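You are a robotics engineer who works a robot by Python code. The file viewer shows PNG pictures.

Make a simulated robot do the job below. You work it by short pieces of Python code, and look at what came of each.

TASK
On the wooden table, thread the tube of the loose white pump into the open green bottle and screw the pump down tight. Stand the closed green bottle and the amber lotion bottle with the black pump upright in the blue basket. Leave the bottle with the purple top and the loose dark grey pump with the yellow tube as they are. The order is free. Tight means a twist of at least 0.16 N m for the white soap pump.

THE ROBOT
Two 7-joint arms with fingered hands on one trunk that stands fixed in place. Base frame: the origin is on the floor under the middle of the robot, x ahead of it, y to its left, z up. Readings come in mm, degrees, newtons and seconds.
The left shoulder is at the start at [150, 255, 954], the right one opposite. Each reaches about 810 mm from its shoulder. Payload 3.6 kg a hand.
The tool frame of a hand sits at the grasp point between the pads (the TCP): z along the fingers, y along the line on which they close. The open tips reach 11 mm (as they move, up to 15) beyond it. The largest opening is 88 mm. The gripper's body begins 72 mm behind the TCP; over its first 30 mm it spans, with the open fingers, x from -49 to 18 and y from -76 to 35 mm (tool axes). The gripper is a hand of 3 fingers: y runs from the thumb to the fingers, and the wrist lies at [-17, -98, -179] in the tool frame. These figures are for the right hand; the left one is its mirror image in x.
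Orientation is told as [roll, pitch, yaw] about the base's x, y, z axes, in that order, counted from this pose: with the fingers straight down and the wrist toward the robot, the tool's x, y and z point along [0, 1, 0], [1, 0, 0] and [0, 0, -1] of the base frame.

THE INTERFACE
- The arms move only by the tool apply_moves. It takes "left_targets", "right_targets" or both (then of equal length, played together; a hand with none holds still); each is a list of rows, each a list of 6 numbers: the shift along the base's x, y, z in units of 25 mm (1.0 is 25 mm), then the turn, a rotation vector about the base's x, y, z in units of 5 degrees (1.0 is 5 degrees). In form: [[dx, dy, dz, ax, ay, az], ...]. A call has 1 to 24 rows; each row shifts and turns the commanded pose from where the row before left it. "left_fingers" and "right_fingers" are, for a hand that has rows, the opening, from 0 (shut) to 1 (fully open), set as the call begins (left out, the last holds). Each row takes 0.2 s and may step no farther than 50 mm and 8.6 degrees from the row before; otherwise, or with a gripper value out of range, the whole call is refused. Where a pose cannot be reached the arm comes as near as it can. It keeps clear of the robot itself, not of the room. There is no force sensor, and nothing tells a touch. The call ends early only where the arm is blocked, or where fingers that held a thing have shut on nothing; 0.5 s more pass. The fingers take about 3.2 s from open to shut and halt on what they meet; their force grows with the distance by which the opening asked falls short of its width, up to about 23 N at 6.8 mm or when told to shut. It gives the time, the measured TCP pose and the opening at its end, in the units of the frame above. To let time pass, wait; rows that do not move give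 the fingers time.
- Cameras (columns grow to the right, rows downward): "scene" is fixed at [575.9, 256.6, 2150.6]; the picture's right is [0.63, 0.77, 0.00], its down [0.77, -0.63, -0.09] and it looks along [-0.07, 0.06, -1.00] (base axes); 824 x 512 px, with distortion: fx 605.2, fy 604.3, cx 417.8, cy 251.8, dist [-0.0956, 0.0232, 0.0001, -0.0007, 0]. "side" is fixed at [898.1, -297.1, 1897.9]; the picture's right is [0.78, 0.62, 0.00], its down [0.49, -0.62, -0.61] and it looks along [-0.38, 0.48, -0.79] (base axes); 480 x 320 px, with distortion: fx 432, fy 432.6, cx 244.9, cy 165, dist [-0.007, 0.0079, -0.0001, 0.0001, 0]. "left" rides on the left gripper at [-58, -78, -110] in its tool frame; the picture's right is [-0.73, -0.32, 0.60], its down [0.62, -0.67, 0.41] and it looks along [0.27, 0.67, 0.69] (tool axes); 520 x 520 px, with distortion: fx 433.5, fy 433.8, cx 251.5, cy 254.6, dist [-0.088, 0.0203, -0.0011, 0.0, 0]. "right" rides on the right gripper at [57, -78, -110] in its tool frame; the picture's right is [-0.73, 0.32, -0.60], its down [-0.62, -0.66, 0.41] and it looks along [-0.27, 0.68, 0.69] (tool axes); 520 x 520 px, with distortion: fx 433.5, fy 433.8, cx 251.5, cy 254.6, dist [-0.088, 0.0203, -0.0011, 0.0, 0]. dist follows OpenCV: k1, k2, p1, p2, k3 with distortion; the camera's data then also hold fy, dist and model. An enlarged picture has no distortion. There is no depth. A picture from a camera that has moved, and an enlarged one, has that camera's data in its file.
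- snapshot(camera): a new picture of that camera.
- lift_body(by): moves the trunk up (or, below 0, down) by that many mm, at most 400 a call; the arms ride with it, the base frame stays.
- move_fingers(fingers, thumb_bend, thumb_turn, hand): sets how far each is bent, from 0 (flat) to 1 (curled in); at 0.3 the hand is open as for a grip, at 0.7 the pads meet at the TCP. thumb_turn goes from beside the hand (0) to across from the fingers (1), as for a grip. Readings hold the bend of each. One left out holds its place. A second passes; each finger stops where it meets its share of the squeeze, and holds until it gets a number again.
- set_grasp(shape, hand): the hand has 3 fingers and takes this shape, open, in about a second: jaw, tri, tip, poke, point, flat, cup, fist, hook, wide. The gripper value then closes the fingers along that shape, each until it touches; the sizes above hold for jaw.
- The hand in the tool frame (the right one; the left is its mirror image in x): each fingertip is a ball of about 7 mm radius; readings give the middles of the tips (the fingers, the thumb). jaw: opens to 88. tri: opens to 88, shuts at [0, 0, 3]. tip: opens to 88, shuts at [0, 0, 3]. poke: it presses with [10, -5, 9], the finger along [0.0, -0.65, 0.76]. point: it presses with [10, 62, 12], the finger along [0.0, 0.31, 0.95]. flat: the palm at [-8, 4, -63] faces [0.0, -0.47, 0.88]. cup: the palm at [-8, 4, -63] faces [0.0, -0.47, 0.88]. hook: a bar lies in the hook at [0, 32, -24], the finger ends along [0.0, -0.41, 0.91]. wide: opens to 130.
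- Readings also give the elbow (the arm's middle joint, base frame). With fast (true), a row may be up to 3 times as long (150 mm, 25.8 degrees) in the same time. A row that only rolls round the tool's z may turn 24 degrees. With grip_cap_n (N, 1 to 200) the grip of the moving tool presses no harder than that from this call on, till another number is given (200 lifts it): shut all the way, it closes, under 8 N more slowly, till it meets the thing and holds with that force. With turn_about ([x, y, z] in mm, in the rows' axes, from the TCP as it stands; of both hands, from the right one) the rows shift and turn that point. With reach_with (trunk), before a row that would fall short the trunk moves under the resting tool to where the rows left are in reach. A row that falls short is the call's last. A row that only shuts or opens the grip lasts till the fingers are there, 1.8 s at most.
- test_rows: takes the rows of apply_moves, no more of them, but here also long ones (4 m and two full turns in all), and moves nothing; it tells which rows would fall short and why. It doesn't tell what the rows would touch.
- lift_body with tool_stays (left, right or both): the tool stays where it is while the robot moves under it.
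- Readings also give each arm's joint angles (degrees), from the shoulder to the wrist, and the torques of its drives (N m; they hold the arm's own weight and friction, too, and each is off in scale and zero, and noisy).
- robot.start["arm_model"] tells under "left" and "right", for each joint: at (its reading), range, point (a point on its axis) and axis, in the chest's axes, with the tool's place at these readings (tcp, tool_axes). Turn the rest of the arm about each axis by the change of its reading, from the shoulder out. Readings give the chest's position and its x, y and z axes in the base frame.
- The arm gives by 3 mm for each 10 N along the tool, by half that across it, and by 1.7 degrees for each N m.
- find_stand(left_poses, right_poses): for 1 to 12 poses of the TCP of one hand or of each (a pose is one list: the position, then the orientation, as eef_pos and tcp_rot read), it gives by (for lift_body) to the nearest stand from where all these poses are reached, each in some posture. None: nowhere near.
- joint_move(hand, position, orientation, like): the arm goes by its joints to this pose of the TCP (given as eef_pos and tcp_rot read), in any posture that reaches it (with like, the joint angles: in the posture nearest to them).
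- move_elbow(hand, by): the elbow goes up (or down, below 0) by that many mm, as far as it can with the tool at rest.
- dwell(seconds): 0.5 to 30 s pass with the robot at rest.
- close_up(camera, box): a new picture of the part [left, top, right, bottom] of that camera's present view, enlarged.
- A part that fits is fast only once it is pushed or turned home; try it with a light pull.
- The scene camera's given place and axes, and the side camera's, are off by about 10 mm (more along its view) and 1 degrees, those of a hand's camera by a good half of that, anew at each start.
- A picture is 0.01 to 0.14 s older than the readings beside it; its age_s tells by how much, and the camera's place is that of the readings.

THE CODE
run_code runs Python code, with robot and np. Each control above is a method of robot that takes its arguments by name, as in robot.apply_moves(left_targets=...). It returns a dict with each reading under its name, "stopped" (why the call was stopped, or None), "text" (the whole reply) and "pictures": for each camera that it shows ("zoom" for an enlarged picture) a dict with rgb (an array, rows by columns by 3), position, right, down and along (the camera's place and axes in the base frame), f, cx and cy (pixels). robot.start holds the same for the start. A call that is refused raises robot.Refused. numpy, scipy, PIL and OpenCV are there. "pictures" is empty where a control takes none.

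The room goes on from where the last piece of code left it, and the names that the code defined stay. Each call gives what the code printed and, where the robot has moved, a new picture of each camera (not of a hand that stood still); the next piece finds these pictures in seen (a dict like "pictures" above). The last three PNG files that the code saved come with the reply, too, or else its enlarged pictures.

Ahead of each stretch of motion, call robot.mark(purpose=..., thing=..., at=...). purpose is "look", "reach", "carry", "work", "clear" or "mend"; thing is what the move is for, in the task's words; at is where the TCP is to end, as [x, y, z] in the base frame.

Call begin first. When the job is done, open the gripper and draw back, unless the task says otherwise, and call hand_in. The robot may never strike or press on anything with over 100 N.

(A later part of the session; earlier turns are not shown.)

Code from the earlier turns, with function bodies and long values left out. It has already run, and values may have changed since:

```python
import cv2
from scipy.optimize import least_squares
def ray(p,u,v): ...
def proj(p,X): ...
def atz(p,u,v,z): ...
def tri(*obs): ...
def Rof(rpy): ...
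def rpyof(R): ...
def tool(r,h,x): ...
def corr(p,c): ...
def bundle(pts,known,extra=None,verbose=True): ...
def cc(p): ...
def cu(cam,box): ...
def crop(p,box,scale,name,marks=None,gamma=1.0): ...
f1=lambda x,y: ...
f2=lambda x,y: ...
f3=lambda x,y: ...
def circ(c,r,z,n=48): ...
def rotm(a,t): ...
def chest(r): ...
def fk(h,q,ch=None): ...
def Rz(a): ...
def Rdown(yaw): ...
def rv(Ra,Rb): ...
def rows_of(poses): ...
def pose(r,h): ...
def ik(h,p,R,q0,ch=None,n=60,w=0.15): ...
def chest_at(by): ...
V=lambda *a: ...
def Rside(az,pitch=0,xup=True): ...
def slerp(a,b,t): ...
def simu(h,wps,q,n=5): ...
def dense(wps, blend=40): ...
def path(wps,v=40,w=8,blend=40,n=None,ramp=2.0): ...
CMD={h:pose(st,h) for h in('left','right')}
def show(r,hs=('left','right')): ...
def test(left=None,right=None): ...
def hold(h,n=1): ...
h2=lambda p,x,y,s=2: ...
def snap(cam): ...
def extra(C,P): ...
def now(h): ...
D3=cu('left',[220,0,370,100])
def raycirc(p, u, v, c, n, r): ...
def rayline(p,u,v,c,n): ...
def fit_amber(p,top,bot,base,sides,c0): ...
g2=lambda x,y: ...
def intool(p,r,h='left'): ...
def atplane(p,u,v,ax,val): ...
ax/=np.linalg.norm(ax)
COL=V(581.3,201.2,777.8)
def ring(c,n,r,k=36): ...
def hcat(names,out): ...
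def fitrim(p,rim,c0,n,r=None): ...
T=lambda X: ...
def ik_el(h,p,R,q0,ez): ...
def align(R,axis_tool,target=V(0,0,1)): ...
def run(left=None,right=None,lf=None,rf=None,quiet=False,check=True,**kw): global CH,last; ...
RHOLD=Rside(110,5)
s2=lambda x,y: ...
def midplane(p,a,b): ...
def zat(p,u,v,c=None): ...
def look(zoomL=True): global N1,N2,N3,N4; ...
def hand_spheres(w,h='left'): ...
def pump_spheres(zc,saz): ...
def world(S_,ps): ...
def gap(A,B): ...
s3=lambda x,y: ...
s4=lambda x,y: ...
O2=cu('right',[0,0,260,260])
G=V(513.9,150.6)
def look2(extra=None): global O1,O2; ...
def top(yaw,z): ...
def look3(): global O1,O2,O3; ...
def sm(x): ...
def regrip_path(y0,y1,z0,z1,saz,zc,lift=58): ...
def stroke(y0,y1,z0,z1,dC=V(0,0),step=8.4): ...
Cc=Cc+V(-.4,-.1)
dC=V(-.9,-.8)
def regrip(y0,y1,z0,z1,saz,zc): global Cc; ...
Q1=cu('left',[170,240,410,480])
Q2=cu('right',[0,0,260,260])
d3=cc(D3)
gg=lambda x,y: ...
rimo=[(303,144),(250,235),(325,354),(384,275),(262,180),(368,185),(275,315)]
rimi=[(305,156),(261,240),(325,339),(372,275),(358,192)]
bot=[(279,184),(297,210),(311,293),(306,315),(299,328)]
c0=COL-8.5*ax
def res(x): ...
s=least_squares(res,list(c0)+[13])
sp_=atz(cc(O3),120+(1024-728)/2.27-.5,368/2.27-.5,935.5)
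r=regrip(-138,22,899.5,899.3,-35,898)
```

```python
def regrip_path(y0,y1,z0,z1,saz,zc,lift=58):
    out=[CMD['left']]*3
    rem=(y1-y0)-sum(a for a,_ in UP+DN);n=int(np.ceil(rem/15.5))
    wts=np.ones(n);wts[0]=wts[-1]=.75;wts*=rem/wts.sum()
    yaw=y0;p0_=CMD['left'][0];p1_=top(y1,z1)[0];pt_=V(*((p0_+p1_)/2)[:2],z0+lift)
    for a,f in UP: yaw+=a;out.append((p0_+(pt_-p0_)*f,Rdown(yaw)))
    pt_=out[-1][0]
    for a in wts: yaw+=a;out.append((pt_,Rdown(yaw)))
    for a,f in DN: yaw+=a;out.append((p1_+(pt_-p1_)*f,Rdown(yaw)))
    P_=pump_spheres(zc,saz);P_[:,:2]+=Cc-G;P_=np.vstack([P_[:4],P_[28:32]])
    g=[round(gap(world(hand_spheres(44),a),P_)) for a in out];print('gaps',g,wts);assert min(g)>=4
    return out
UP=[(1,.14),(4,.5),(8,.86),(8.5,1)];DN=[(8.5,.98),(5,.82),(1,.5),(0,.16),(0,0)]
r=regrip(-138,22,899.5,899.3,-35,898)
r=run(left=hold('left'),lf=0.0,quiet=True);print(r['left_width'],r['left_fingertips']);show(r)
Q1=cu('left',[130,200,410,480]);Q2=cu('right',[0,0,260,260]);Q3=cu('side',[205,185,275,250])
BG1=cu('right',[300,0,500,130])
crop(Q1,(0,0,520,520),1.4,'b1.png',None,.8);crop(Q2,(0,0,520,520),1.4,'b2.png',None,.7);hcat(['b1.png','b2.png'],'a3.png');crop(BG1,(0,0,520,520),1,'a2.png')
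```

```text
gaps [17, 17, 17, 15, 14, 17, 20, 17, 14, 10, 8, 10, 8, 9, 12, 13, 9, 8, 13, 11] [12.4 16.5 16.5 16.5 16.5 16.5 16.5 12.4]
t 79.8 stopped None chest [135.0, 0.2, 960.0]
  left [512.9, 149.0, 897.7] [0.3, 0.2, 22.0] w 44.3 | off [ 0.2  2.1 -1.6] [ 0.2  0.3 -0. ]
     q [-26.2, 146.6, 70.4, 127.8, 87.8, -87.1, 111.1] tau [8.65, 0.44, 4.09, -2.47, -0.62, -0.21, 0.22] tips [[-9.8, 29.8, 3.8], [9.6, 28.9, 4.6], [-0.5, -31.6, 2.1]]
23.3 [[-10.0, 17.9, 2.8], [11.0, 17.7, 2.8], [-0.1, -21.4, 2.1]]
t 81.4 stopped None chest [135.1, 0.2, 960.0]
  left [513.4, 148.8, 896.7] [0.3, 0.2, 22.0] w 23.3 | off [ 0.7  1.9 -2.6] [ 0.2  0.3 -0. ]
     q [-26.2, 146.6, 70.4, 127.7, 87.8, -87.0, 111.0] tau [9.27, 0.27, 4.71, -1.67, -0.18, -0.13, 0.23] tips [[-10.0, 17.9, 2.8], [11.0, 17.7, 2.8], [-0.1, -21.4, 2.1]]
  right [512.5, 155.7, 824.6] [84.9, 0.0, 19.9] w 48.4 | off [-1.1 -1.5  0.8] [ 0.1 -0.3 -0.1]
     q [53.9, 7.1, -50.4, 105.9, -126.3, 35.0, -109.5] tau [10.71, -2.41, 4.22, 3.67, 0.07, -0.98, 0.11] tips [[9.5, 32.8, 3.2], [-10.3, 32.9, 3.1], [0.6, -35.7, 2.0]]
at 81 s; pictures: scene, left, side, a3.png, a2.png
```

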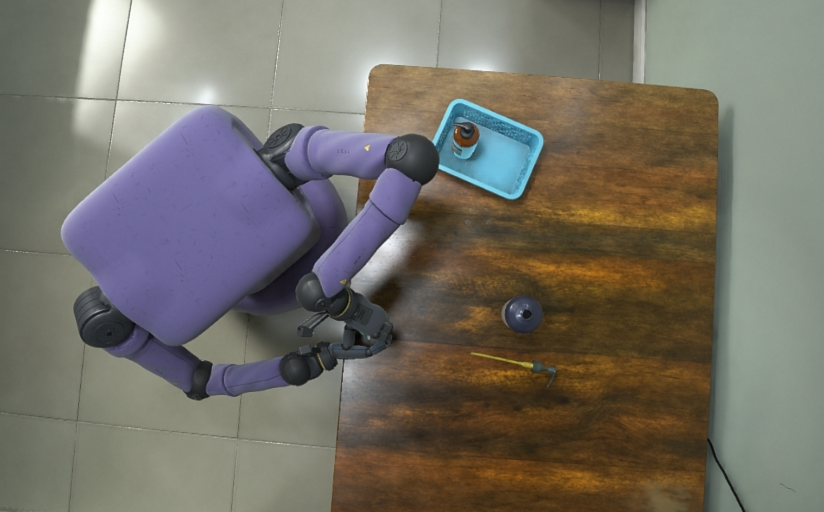

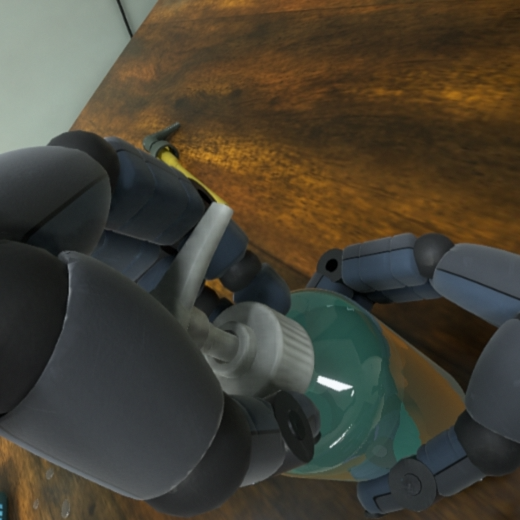

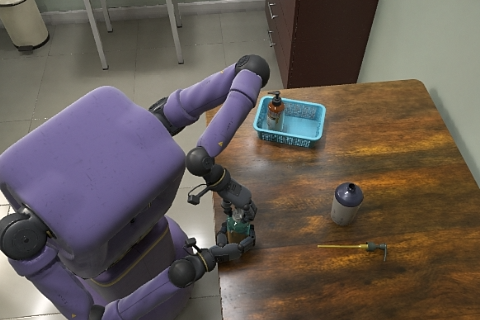

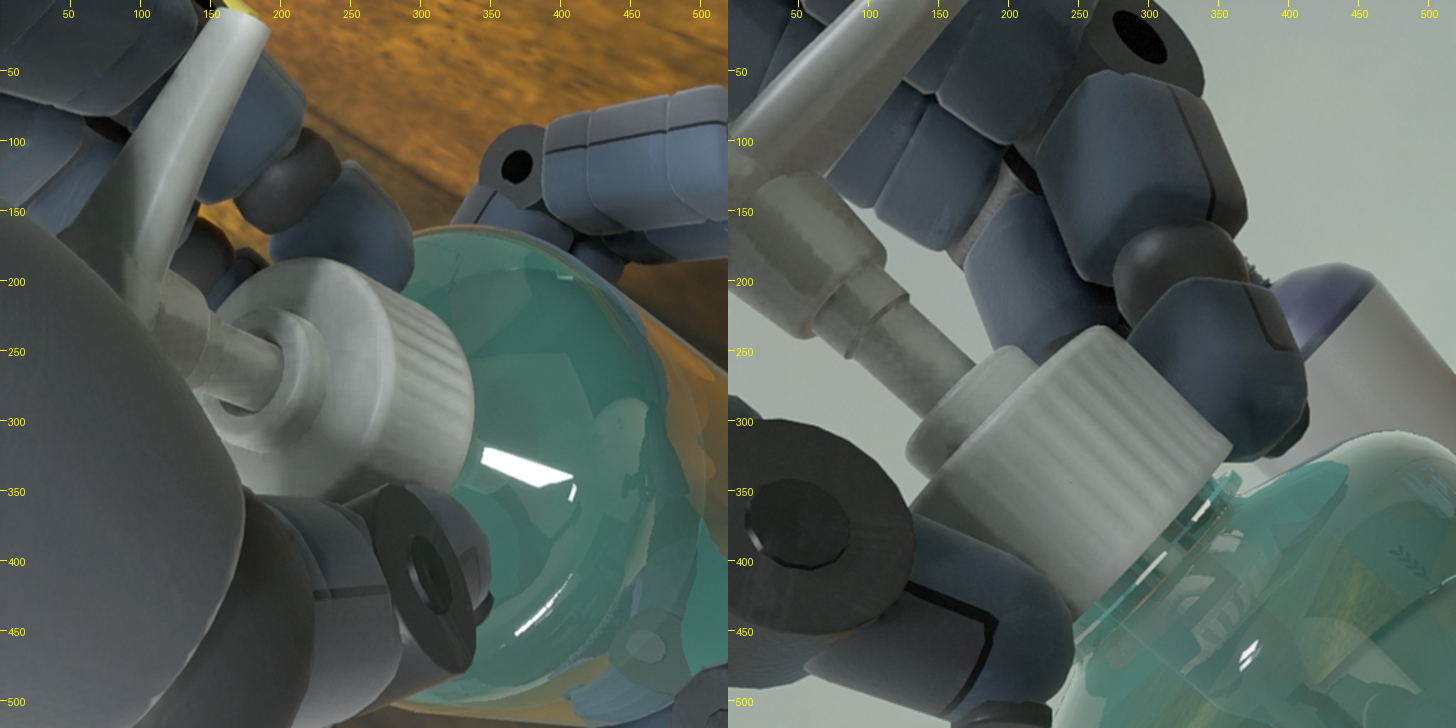

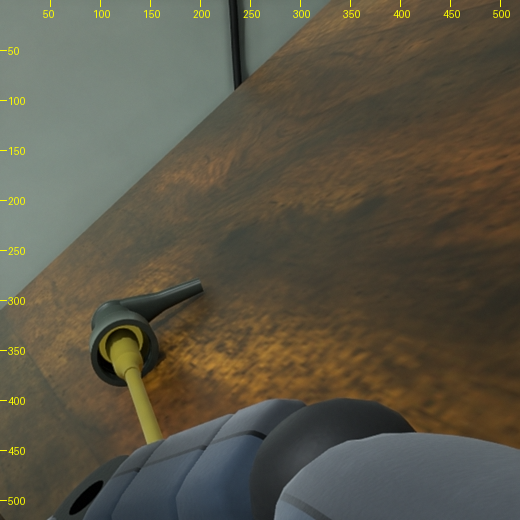

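```python
def bgshift(A,B):
    a=cv2.cvtColor(A['rgb'],cv2.COLOR_RGB2GRAY).astype(np.float32)[20:390,60:500];b=cv2.cvtColor(B['rgb'],cv2.COLOR_RGB2GRAY).astype(np.float32)[20:390,60:500]
    W=np.eye(2,3,dtype=np.float32);_,W=cv2.findTransformECC(a,b,W,cv2.MOTION_TRANSLATION,(3,100,1e-6),None,5)
    du,dv=W[:,2];_,d0=ray(A,280,205);_,d1=ray(A,280+du,205+dv)
    return round(float(du),2),round(float(dv),2),'right hand yaw',round(-np.degrees(np.arctan2(d1[1],d1[0])-np.arctan2(d0[1],d0[0])),3)
def look4():
    global Q1b,Q2b,Q3b,BGb
    Q1b=cu('left',[130,180,410,460]);Q2b=cu('right',[0,0,260,260]);Q3b=cu('side',[205,185,275,250]);BGb=cu('right',[300,0,500,130])
    print('bg',bgshift(BG1,BGb))
    crop(Q1b,(0,0,520,520),1.4,'b1.png',None,.8);crop(Q3b,(120,0,360,320),2.27,'b2.png',None,.8);hcat(['b1.png','b2.png'],'a1.png');crop(Q2b,(0,0,520,520),2,'a2.png',None,.7)
Q1a=cu('left',[130,180,410,460]);crop(Q1a,(0,0,520,520),1.4,'a0.png',None,.8)
robot.mark(purpose='work',thing='white pump, screwed onto the green bottle',at=[float(Cc[0]),float(Cc[1]),898.])
r=run(left=stroke(22,-63,899.3,898.7,dC));show(r,['right'])
look4()
```

```text
t 84.5 stopped None chest [135.2, 0.5, 960.1]
  left [514.4, 151.5, 897.8] [0.1, 0.1, -62.9] w 22.1 | off [ 0.7  2.9 -0.9] [ 0.1 -0.   0.1]
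     q [-40.3, 125.9, 79.0, 119.6, 110.1, -56.3, 1.9] tau [10.71, 0.93, 6.12, -1.14, 0.01, 0.46, 0.27] tips [[-9.7, 17.8, 3.7], [9.9, 17.6, 3.9], [-1.1, -20.8, 2.0]]
t 84.5 stopped None chest [135.2, 0.5, 960.1]
  right [512.9, 156.2, 824.4] [84.9, 0.2, 19.9] w 48.4 | off [-0.7 -1.   0.6] [ 0.  -0.1 -0.1]
     q [53.9, 7.0, -50.4, 105.9, -126.6, 35.2, -109.3] tau [10.0, -2.49, 3.94, 4.57, 0.12, -0.92, 0.08] tips [[9.5, 32.8, 3.2], [-10.3, 32.9, 3.1], [0.9, -36.3, 2.2]]
bg (-2.79, -0.97, 'right hand yaw', np.float64(-0.073))
at 84 s; pictures: scene, left, side, a0.png, a1.png, a2.png
```

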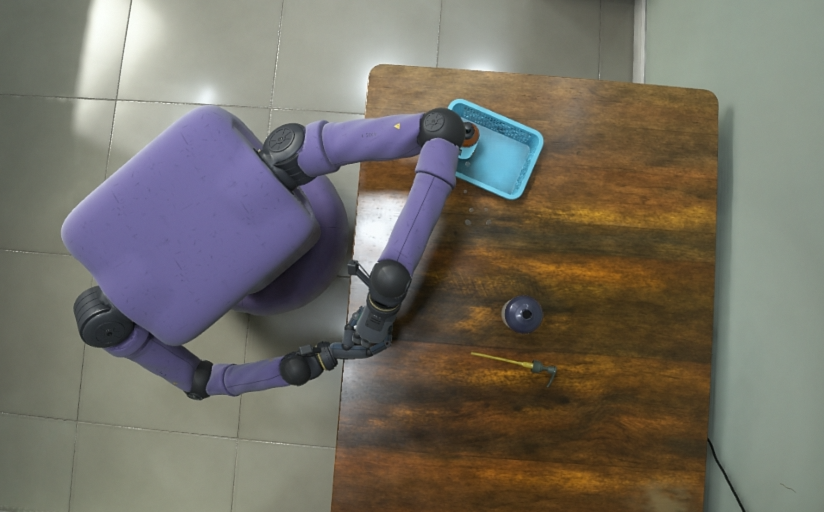

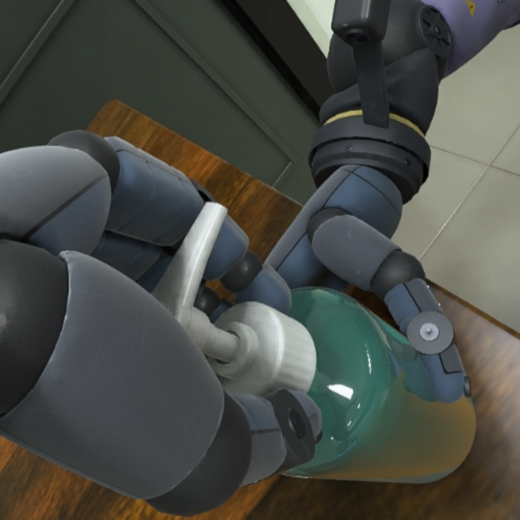

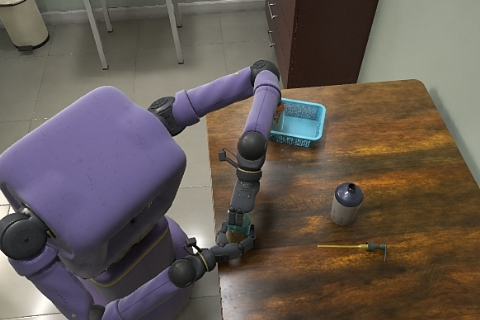

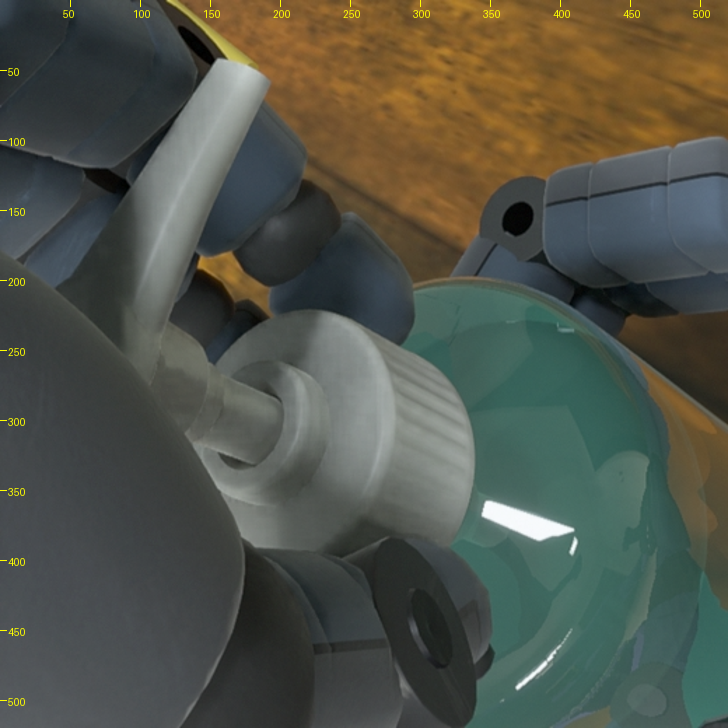

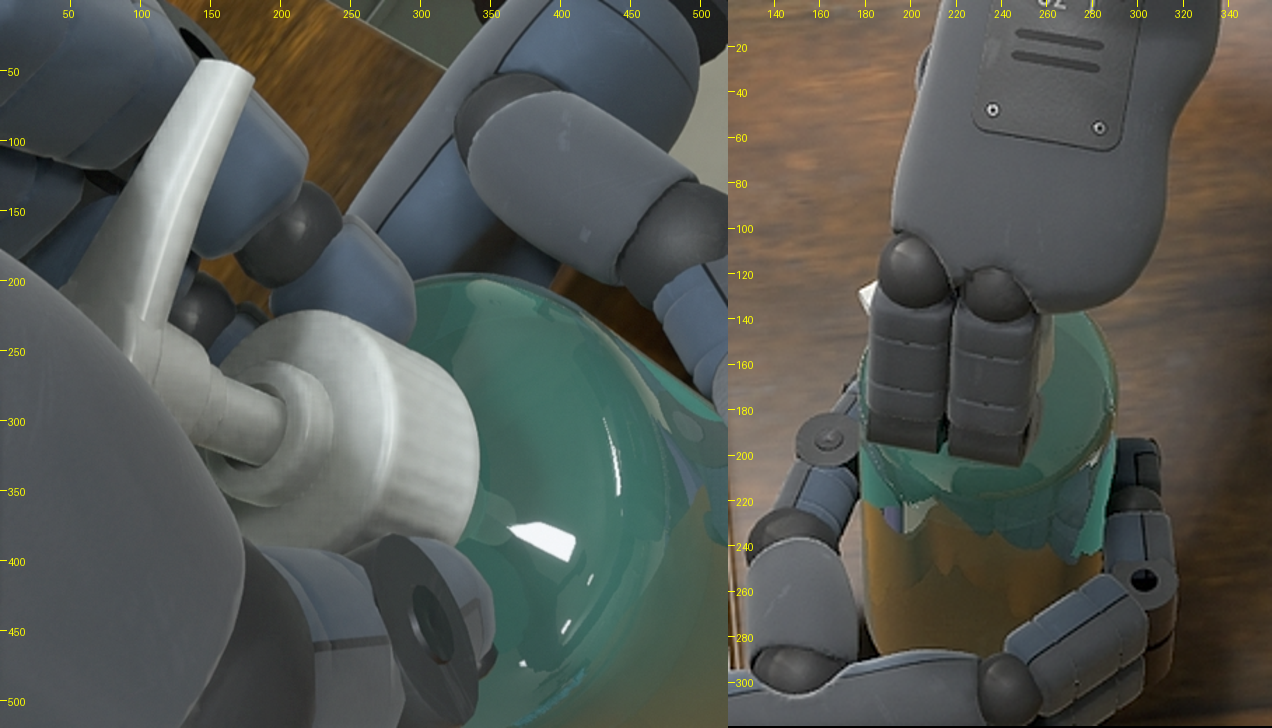

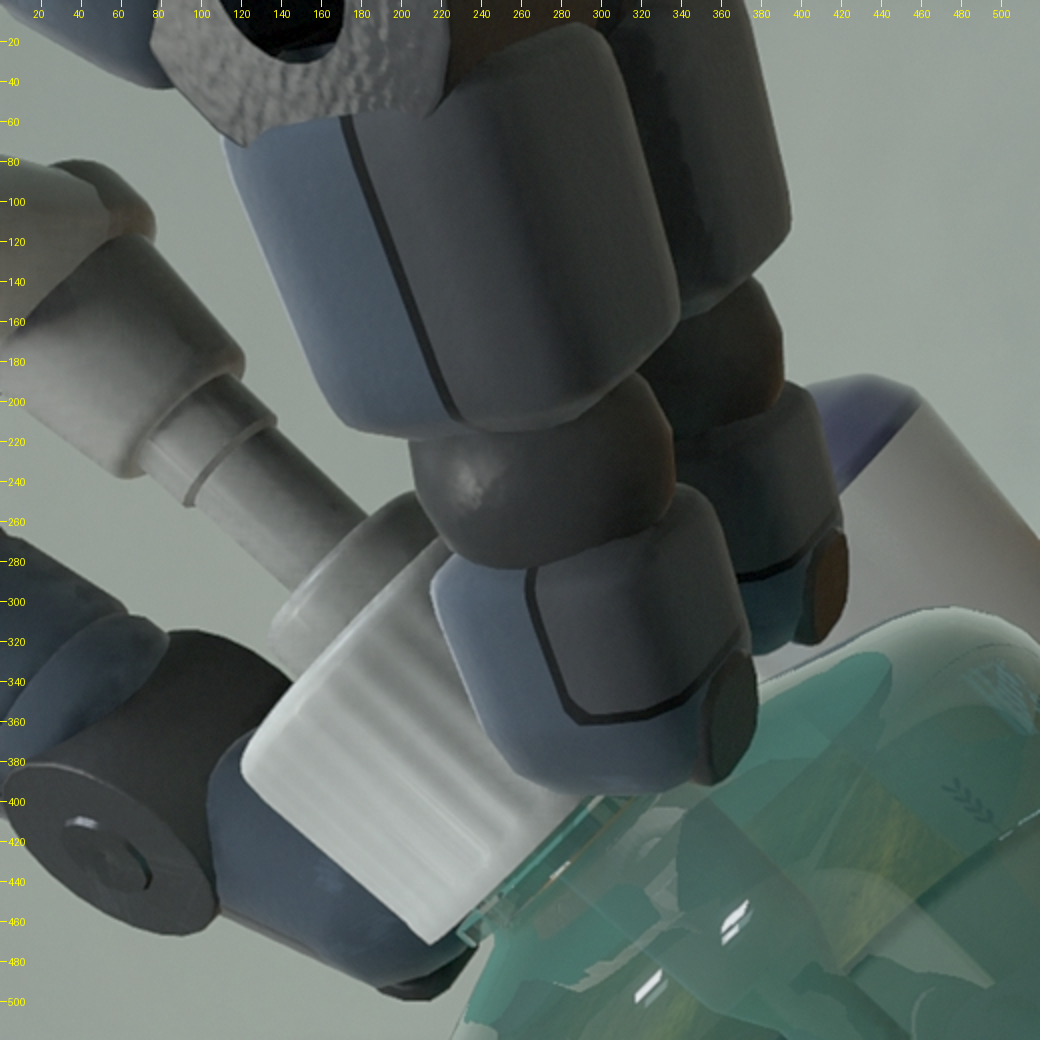

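```python
r=run(left=stroke(-63,-88,898.7,898.5,step=6));show(r,['right'])
look4()
```

```text
t 86.1 stopped None chest [135.5, 1.0, 958.6]
  left [514.5, 151.8, 897.6] [0.0, -0.2, -87.6] w 21.3 | off [ 0.6  3.1 -0.9] [-0.2 -0.   0.4]
     q [-48.1, 128.8, 85.7, 110.0, 125.5, -64.6, -31.3] tau [10.81, 1.22, 6.77, -0.75, 0.6, -0.01, 0.1] tips [[-9.7, 17.8, 3.7], [9.9, 17.6, 3.9], [-1.9, -19.7, 1.8]]
t 86.1 stopped None chest [135.5, 1.0, 958.6]
  right [513.1, 156.3, 824.4] [85.0, 0.1, 19.5] w 48.7 | off [-0.5 -0.9  0.6] [ 0.2 -0.2 -0.5]
     q [53.7, 6.8, -50.2, 106.2, -127.5, 35.4, -108.8] tau [9.84, -2.54, 3.92, 4.03, 0.08, -0.83, 0.11] tips [[9.5, 32.8, 3.2], [-10.3, 32.9, 3.1], [0.9, -36.3, 2.2]]
bg (-6.5, 3.52, 'right hand yaw', np.float64(-0.306))
at 86 s; pictures: scene, left, side, a1.png, a2.png
```

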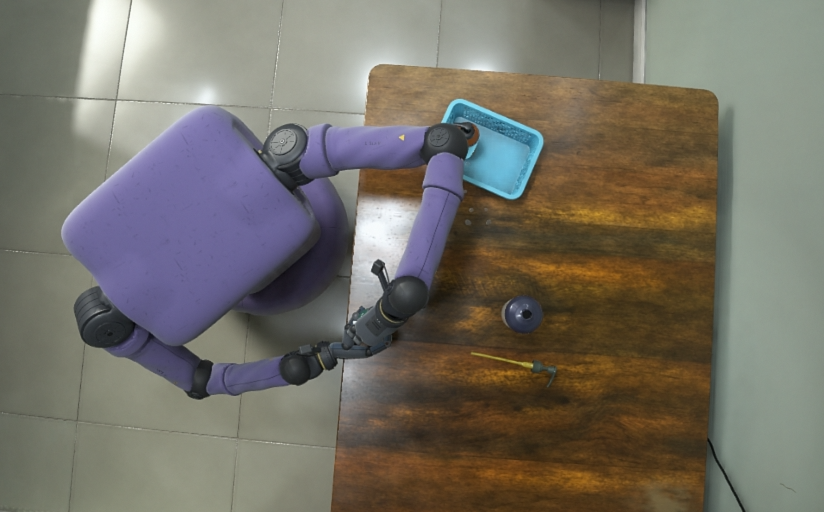

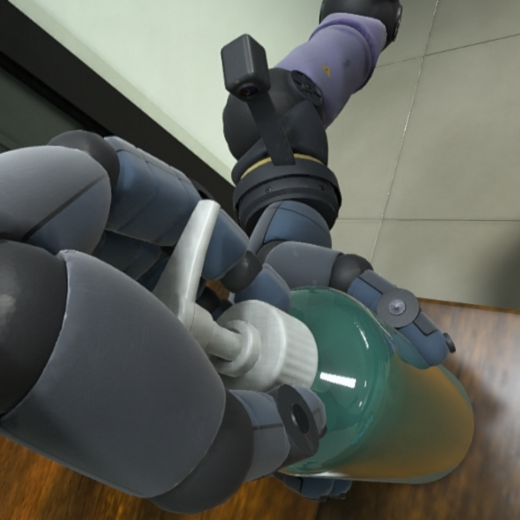

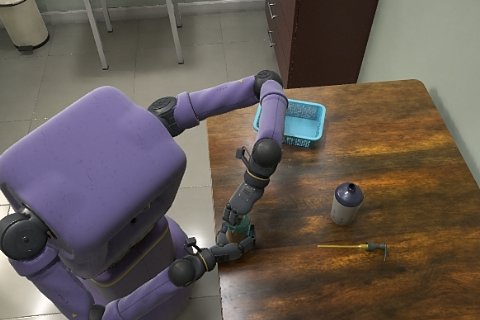

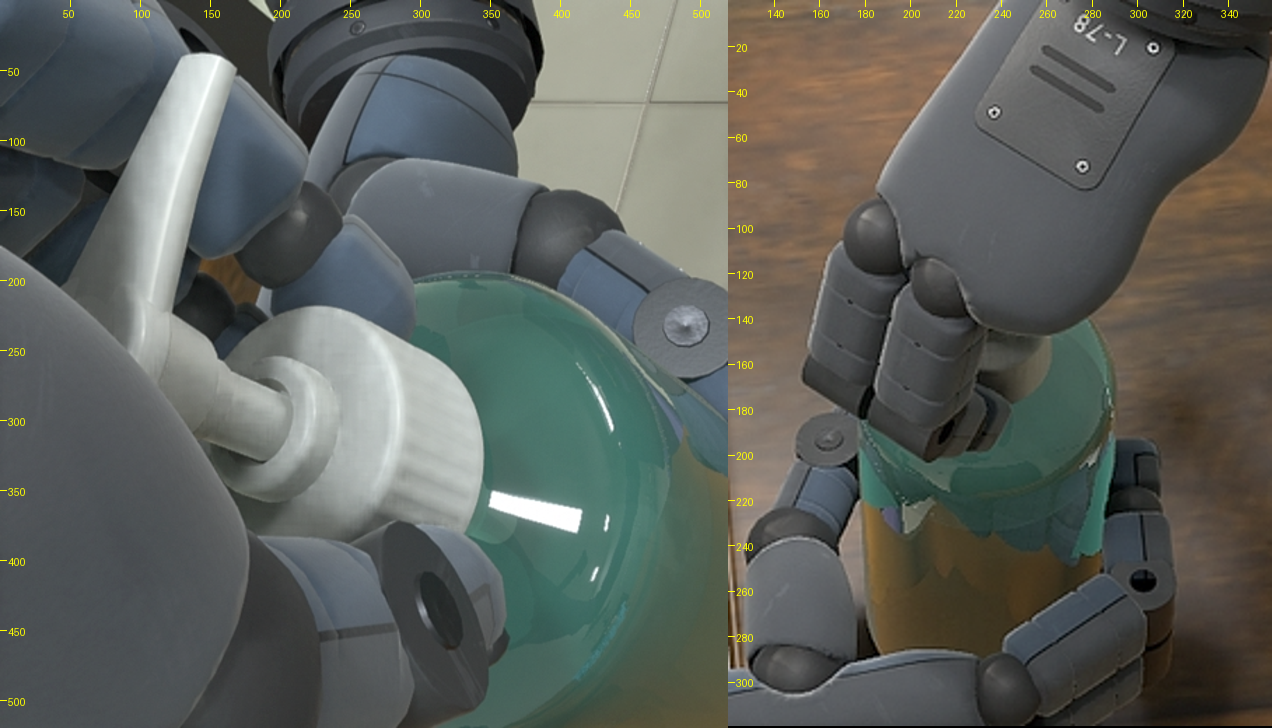

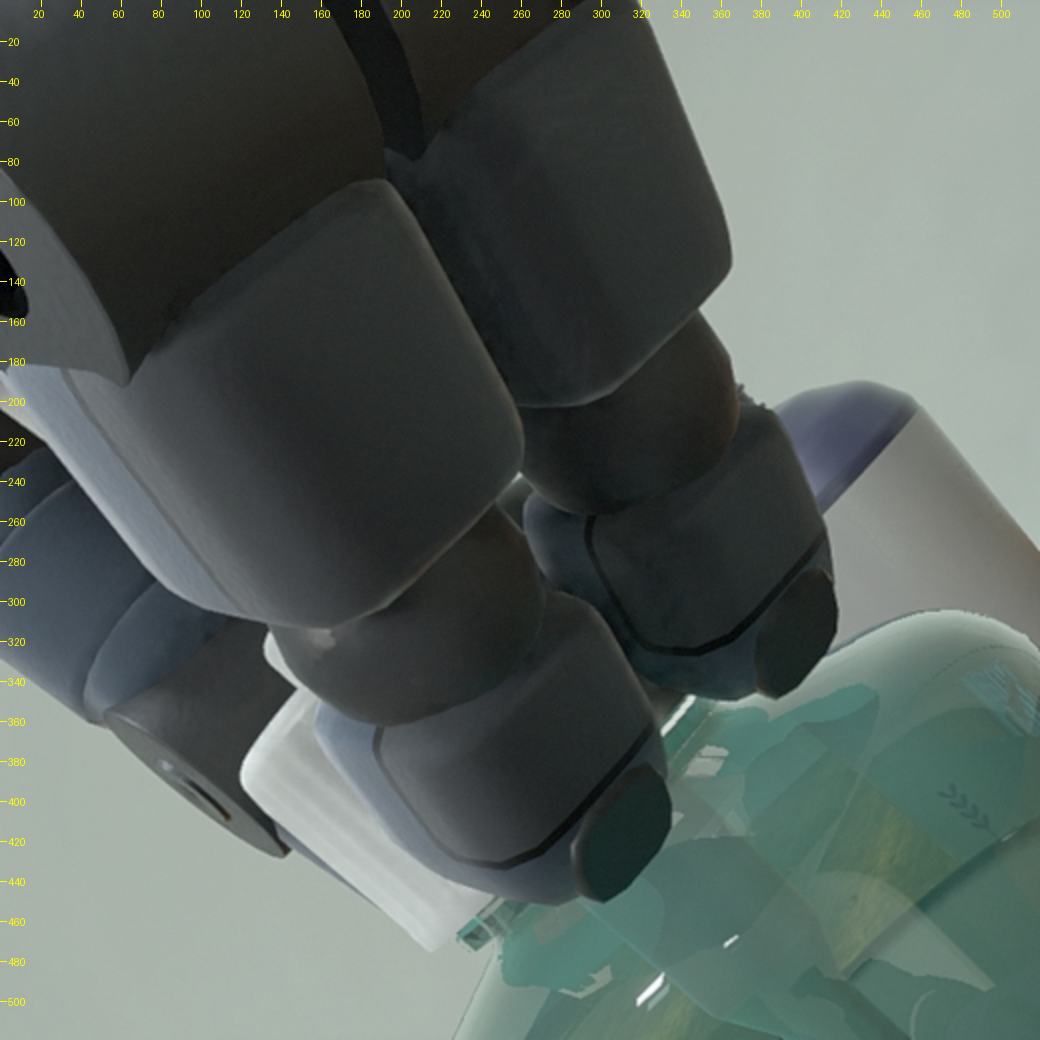

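```python
r=run(left=stroke(-88,-98,898.5,898.4,step=4));show(r,['right'])
look4()
```

```text
t 87.2 stopped None chest [135.5, 1.0, 958.7]
  left [514.8, 151.6, 897.3] [0.1, -0.3, -97.2] w 21.8 | off [ 0.8  2.8 -1.1] [-0.3 -0.1  0.8]
     q [-50.2, 131.0, 87.3, 106.1, 129.9, -69.3, -42.3] tau [11.27, 0.82, 6.33, -0.53, 0.37, -0.07, 0.1] tips [[-9.7, 17.8, 3.7], [9.9, 17.6, 3.9], [-1.9, -19.7, 1.8]]
t 87.2 stopped None chest [135.5, 1.0, 958.7]
  right [513.4, 156.2, 824.5] [85.0, 0.2, 19.4] w 48.7 | off [-0.2 -1.   0.7] [ 0.1 -0.1 -0.6]
     q [53.6, 6.8, -50.1, 106.2, -127.7, 35.5, -108.6] tau [9.85, -2.3, 3.56, 4.16, 0.18, -0.65, 0.01] tips [[9.5, 32.8, 3.2], [-10.3, 32.9, 3.1], [-0.2, -35.5, 2.1]]
bg (-8.83, 4.33, 'right hand yaw', np.float64(-0.405))
at 87 s; pictures: scene, left, side, a1.png, a2.png
```

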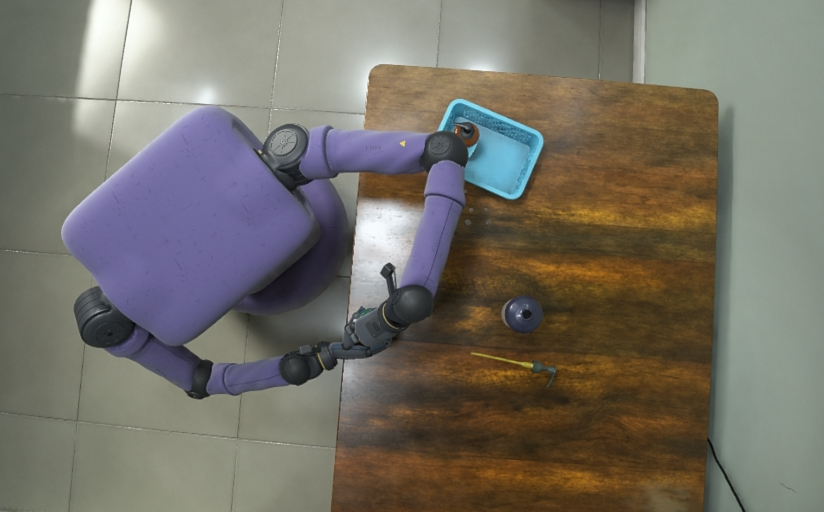

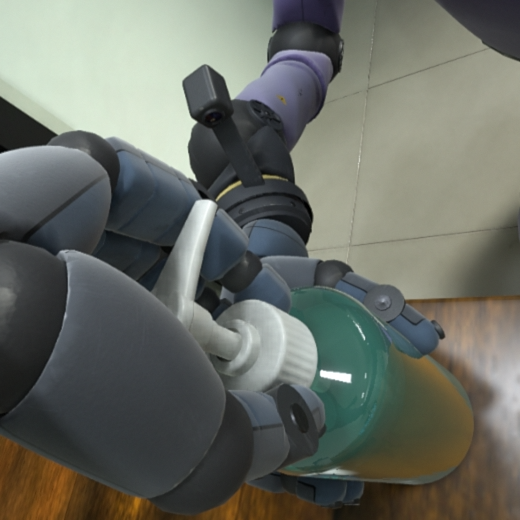

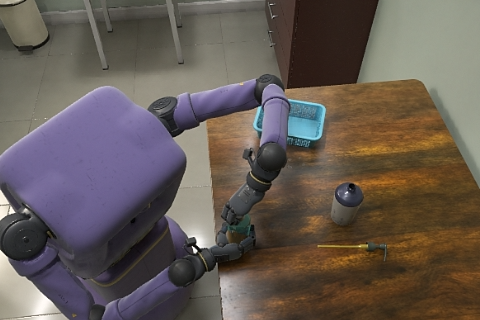

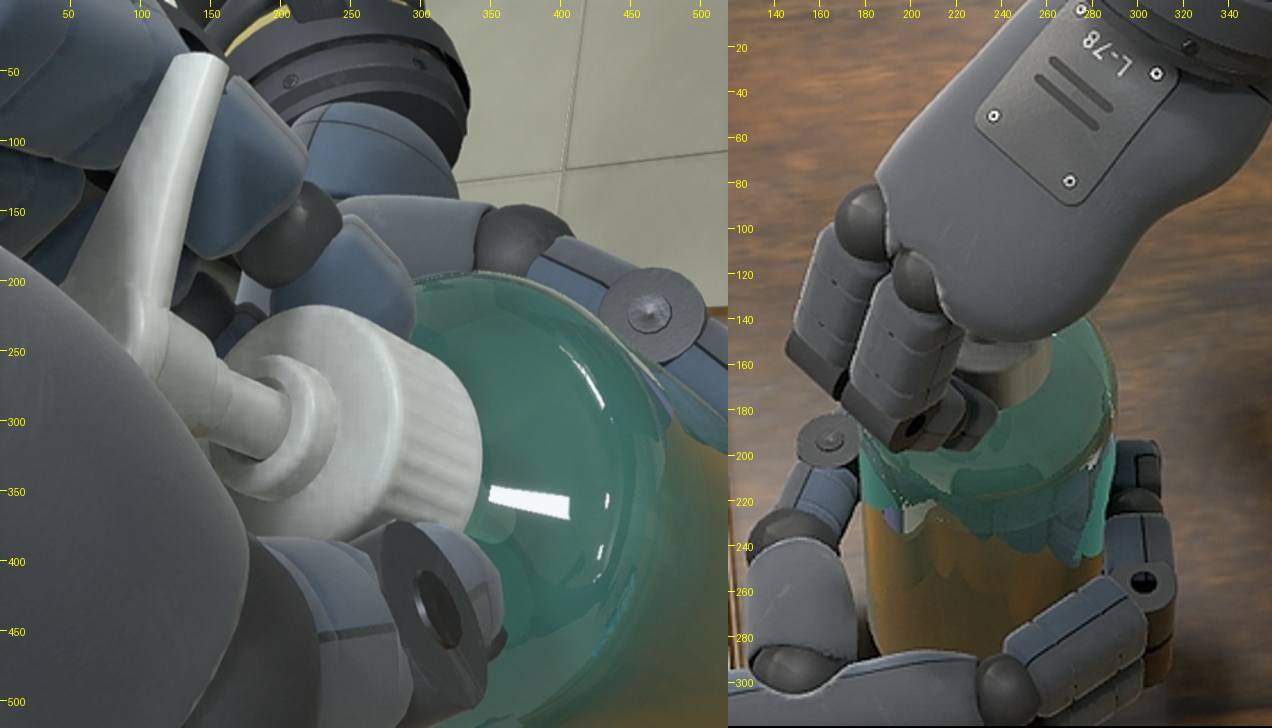

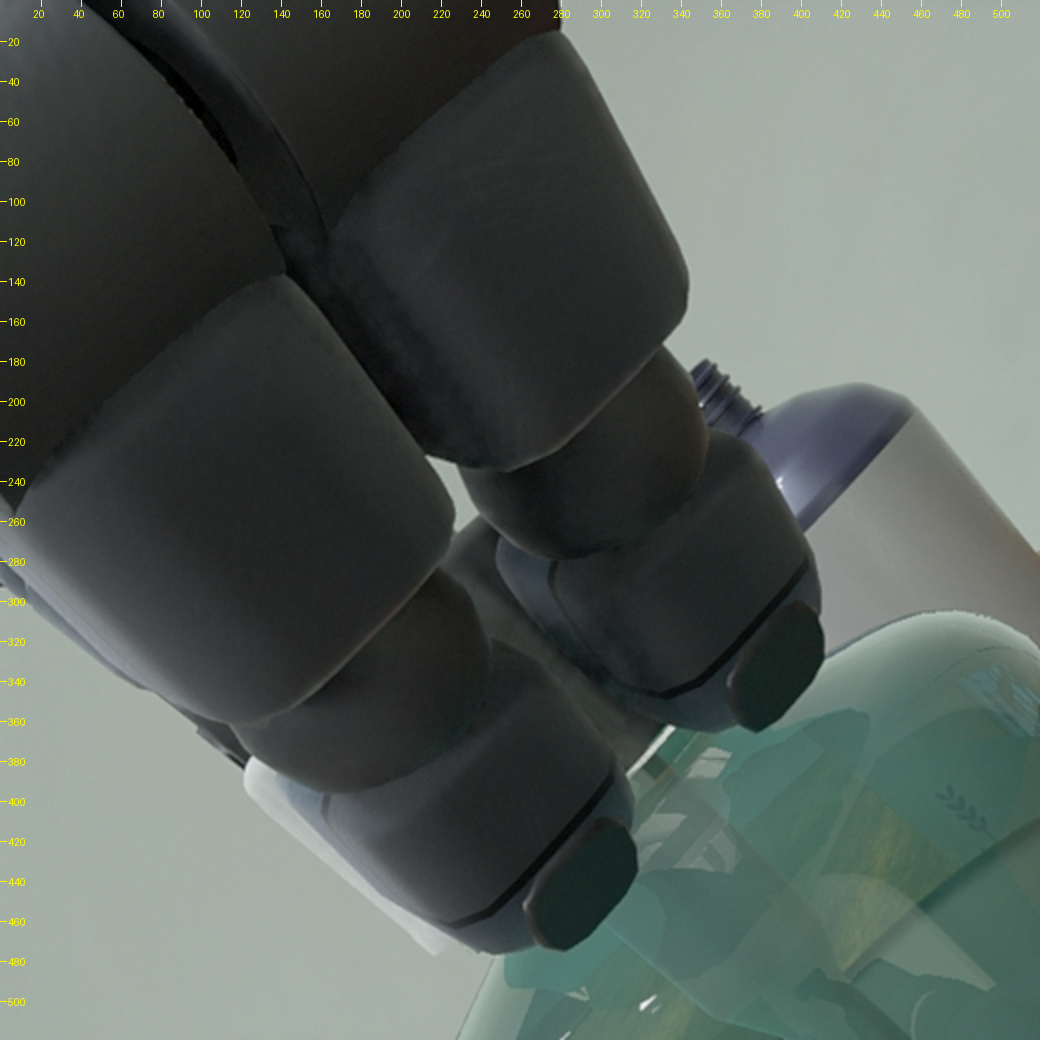

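```python
r=run(left=stroke(-98,-105,898.4,898.35,step=3.5));show(r,['right'])
look4()
```

```text
t 88.6 stopped None chest [135.5, 1.0, 958.7]
  left [515.9, 149.7, 897.2] [0.5, 0.0, -104.2] w 21.6 | off [ 1.8  0.9 -1.1] [-0.1 -0.5  0.8]
     q [-51.3, 132.9, 88.1, 103.4, 132.2, -73.0, -49.3] tau [12.35, -0.07, 6.38, -0.39, 0.46, -0.21, -0.09] tips [[-9.7, 17.8, 3.7], [9.9, 17.6, 3.9], [-1.9, -19.7, 1.8]]
t 88.6 stopped None chest [135.5, 1.0, 958.7]
  right [513.2, 156.5, 825.6] [85.0, 0.2, 19.3] w 48.3 | off [-0.4 -0.7  1.8] [ 0.1 -0.1 -0.7]
     q [53.5, 6.7, -50.0, 106.3, -128.0, 35.5, -108.5] tau [10.05, -2.68, 3.34, 3.75, 0.14, -0.59, 0.01] tips [[9.5, 32.8, 3.2], [-10.3, 32.9, 3.1], [-0.2, -35.5, 2.1]]
bg (-11.1, 6.22, 'right hand yaw', np.float64(-0.528))
at 89 s; pictures: scene, left, side, a1.png, a2.png
```

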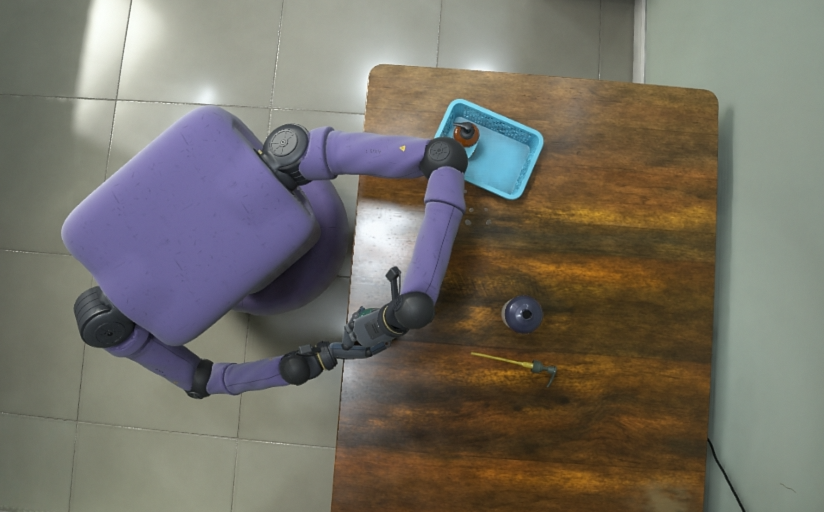

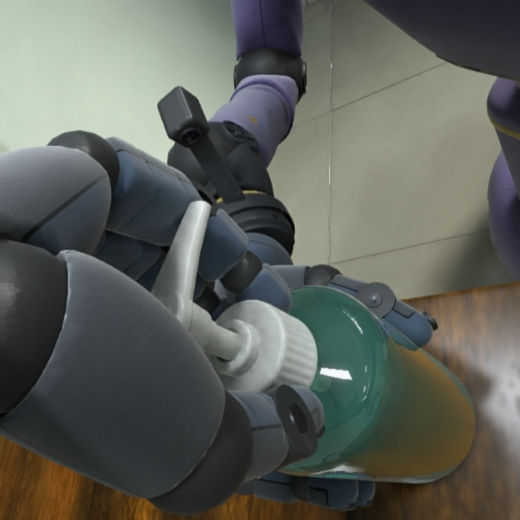

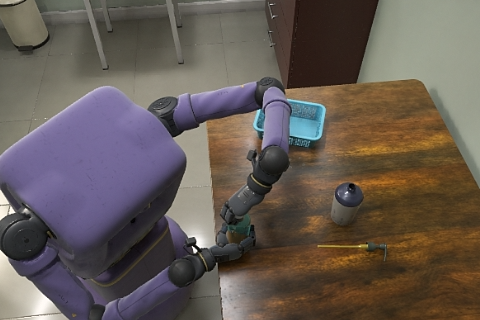

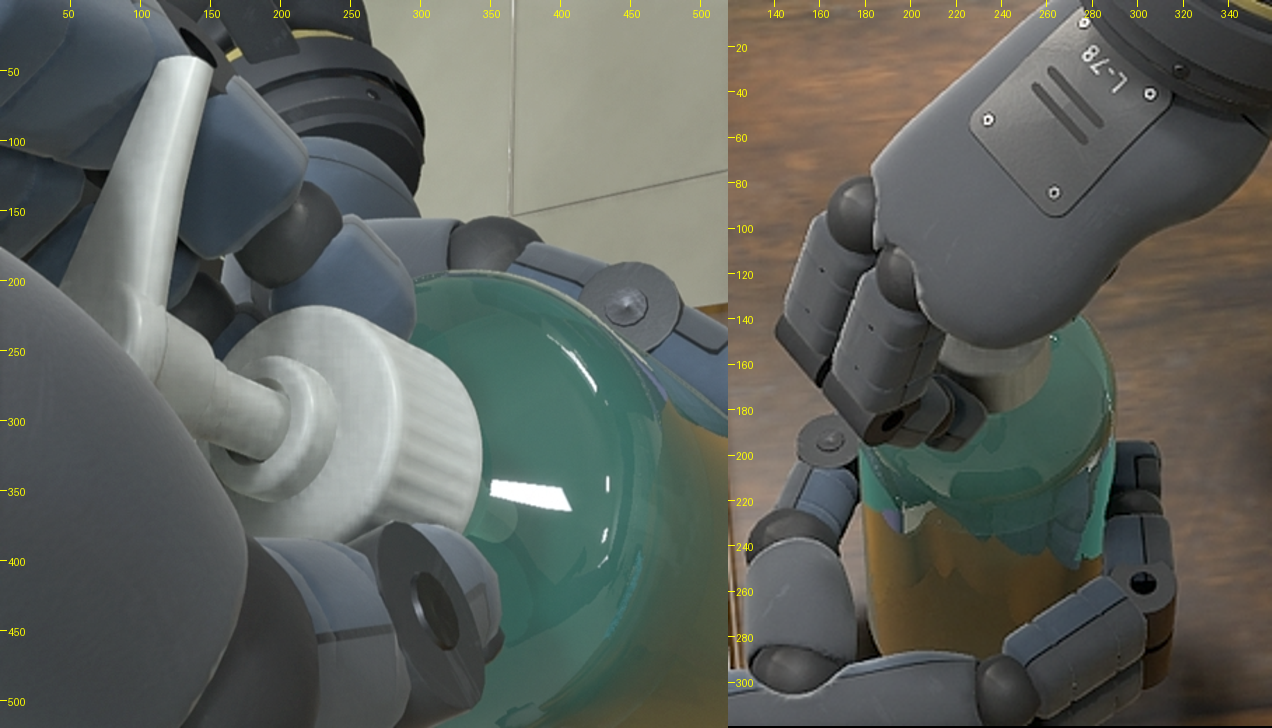

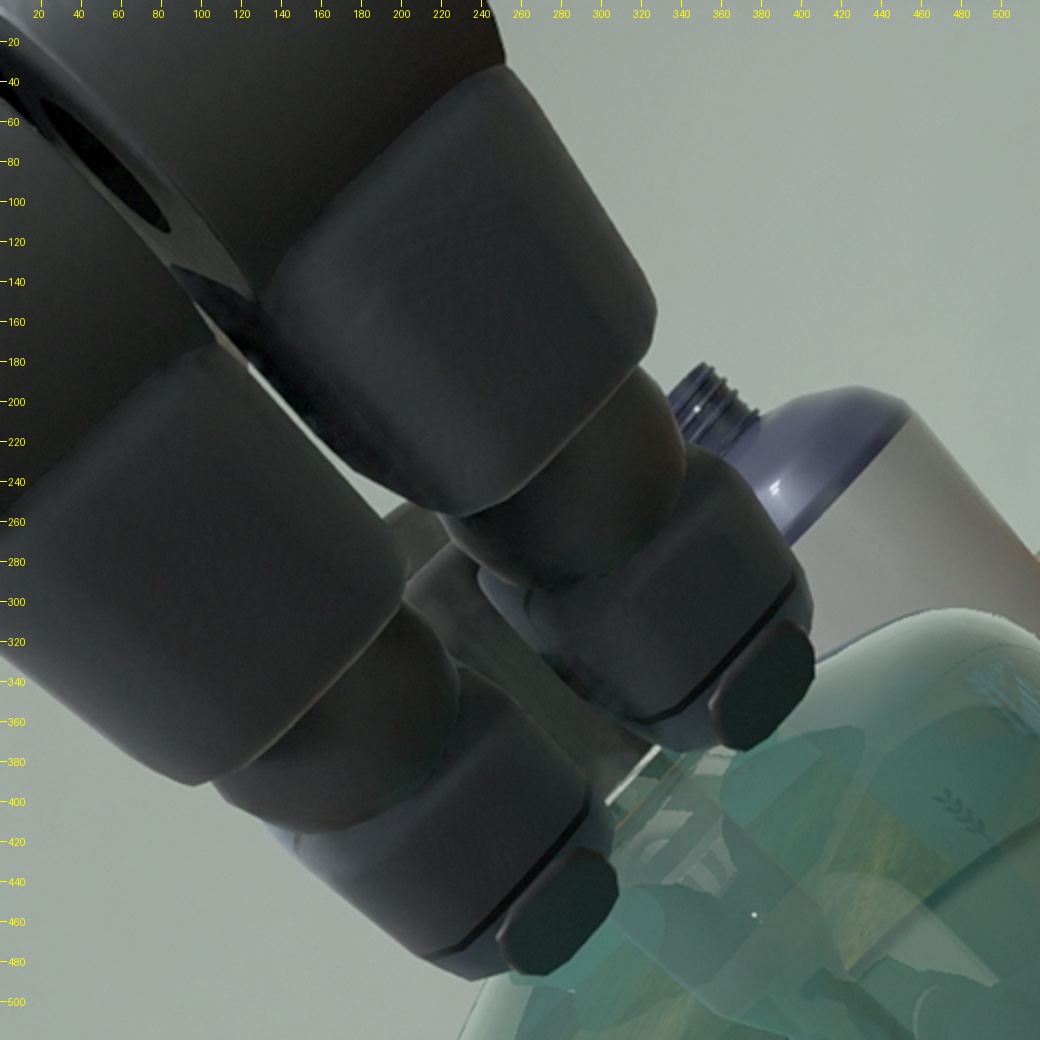

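```python
pr=now('right');pback=(pr[0]-RHOLD[:,2]*125+V(0,0,20),RHOLD)
robot.mark(purpose='clear',thing='green bottle',at=[float(x) for x in pback[0]])
r=run(left=hold('left',4),right=[pr]*5,lf=0.0,rf=1.0,grip_cap_n=200)
U0=cu('left',[130,180,490,520]);zg=r['left_eef_pos'][2]
assert r['right_width']>72
pl=CMD['left']
robot.mark(purpose='work',thing='white pump, light pull to check its hold',at=[float(x) for x in pl[0]+V(0,0,10)])
PR=path([pr,pback],v=22)
r=run(left=[pl]*4+path([pl,(pl[0]+V(0,0,10),pl[1])],n=4),right=PR)
U1=cu('left',[130,180,490,520]);U2=cu('right',[0,200,200,400])
```

```text
t 91.4 stopped None chest [135.5, 1.0, 958.6]
  left [515.6, 150.2, 897.1] [0.5, 0.0, -104.9] w 20.9 | off [ 1.5  1.4 -1.2] [-0.1 -0.5  0.1]
     q [-51.4, 133.0, 88.2, 103.2, 132.4, -73.4, -49.9] tau [11.91, 0.36, 6.5, -1.05, 0.41, 0.26, 0.26] tips [[-9.7, 17.8, 3.7], [9.9, 17.6, 3.9], [2.4, -19.5, 2.3]]
  right [512.1, 156.2, 824.9] [84.9, 0.3, 20.1] w 79.7 | off [-1.1 -0.3 -0.7] [-0.1  0.1  0.8]
     q [54.0, 7.1, -50.3, 106.1, -126.5, 35.3, -109.2] tau [10.34, -3.14, 3.56, 4.36, 0.11, -0.77, 0.02] tips [[10.0, 52.1, 2.8], [-9.5, 51.5, 3.5], [-0.3, -51.6, 0.9]]
t 93.7 stopped None chest [135.7, 0.7, 958.6]
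  left [514.3, 149.8, 907.0] [0.5, 0.0, -104.7] w 19.8 | off [ 0.2  1.  -1.4] [-0.1 -0.5  0.3]
     q [-50.2, 133.2, 88.6, 102.5, 133.3, -74.5, -49.5] tau [11.92, 0.65, 6.81, -1.27, 0.56, 0.3, 0.29] tips [[-9.7, 17.8, 3.7], [9.9, 17.6, 3.9], [-0.7, -19.3, 1.8]]
  right [555.2, 39.6, 857.4] [85.2, -0.1, 20.9] w 79.7 | off [-0.6  0.1  0.9] [ 0.2 -0.   0.9]
     q [59.3, 24.5, -43.0, 109.2, -97.6, 36.4, -122.6] tau [10.98, 0.63, 4.96, 3.24, 0.3, -0.69, -0.02] tips [[10.0, 52.1, 2.8], [-9.5, 51.5, 3.5], [-0.3, -51.6, 0.9]]
at 94 s; pictures: scene, right, left, side, 325_zoom.png, 328_zoom.png, 329_zoom.png
```

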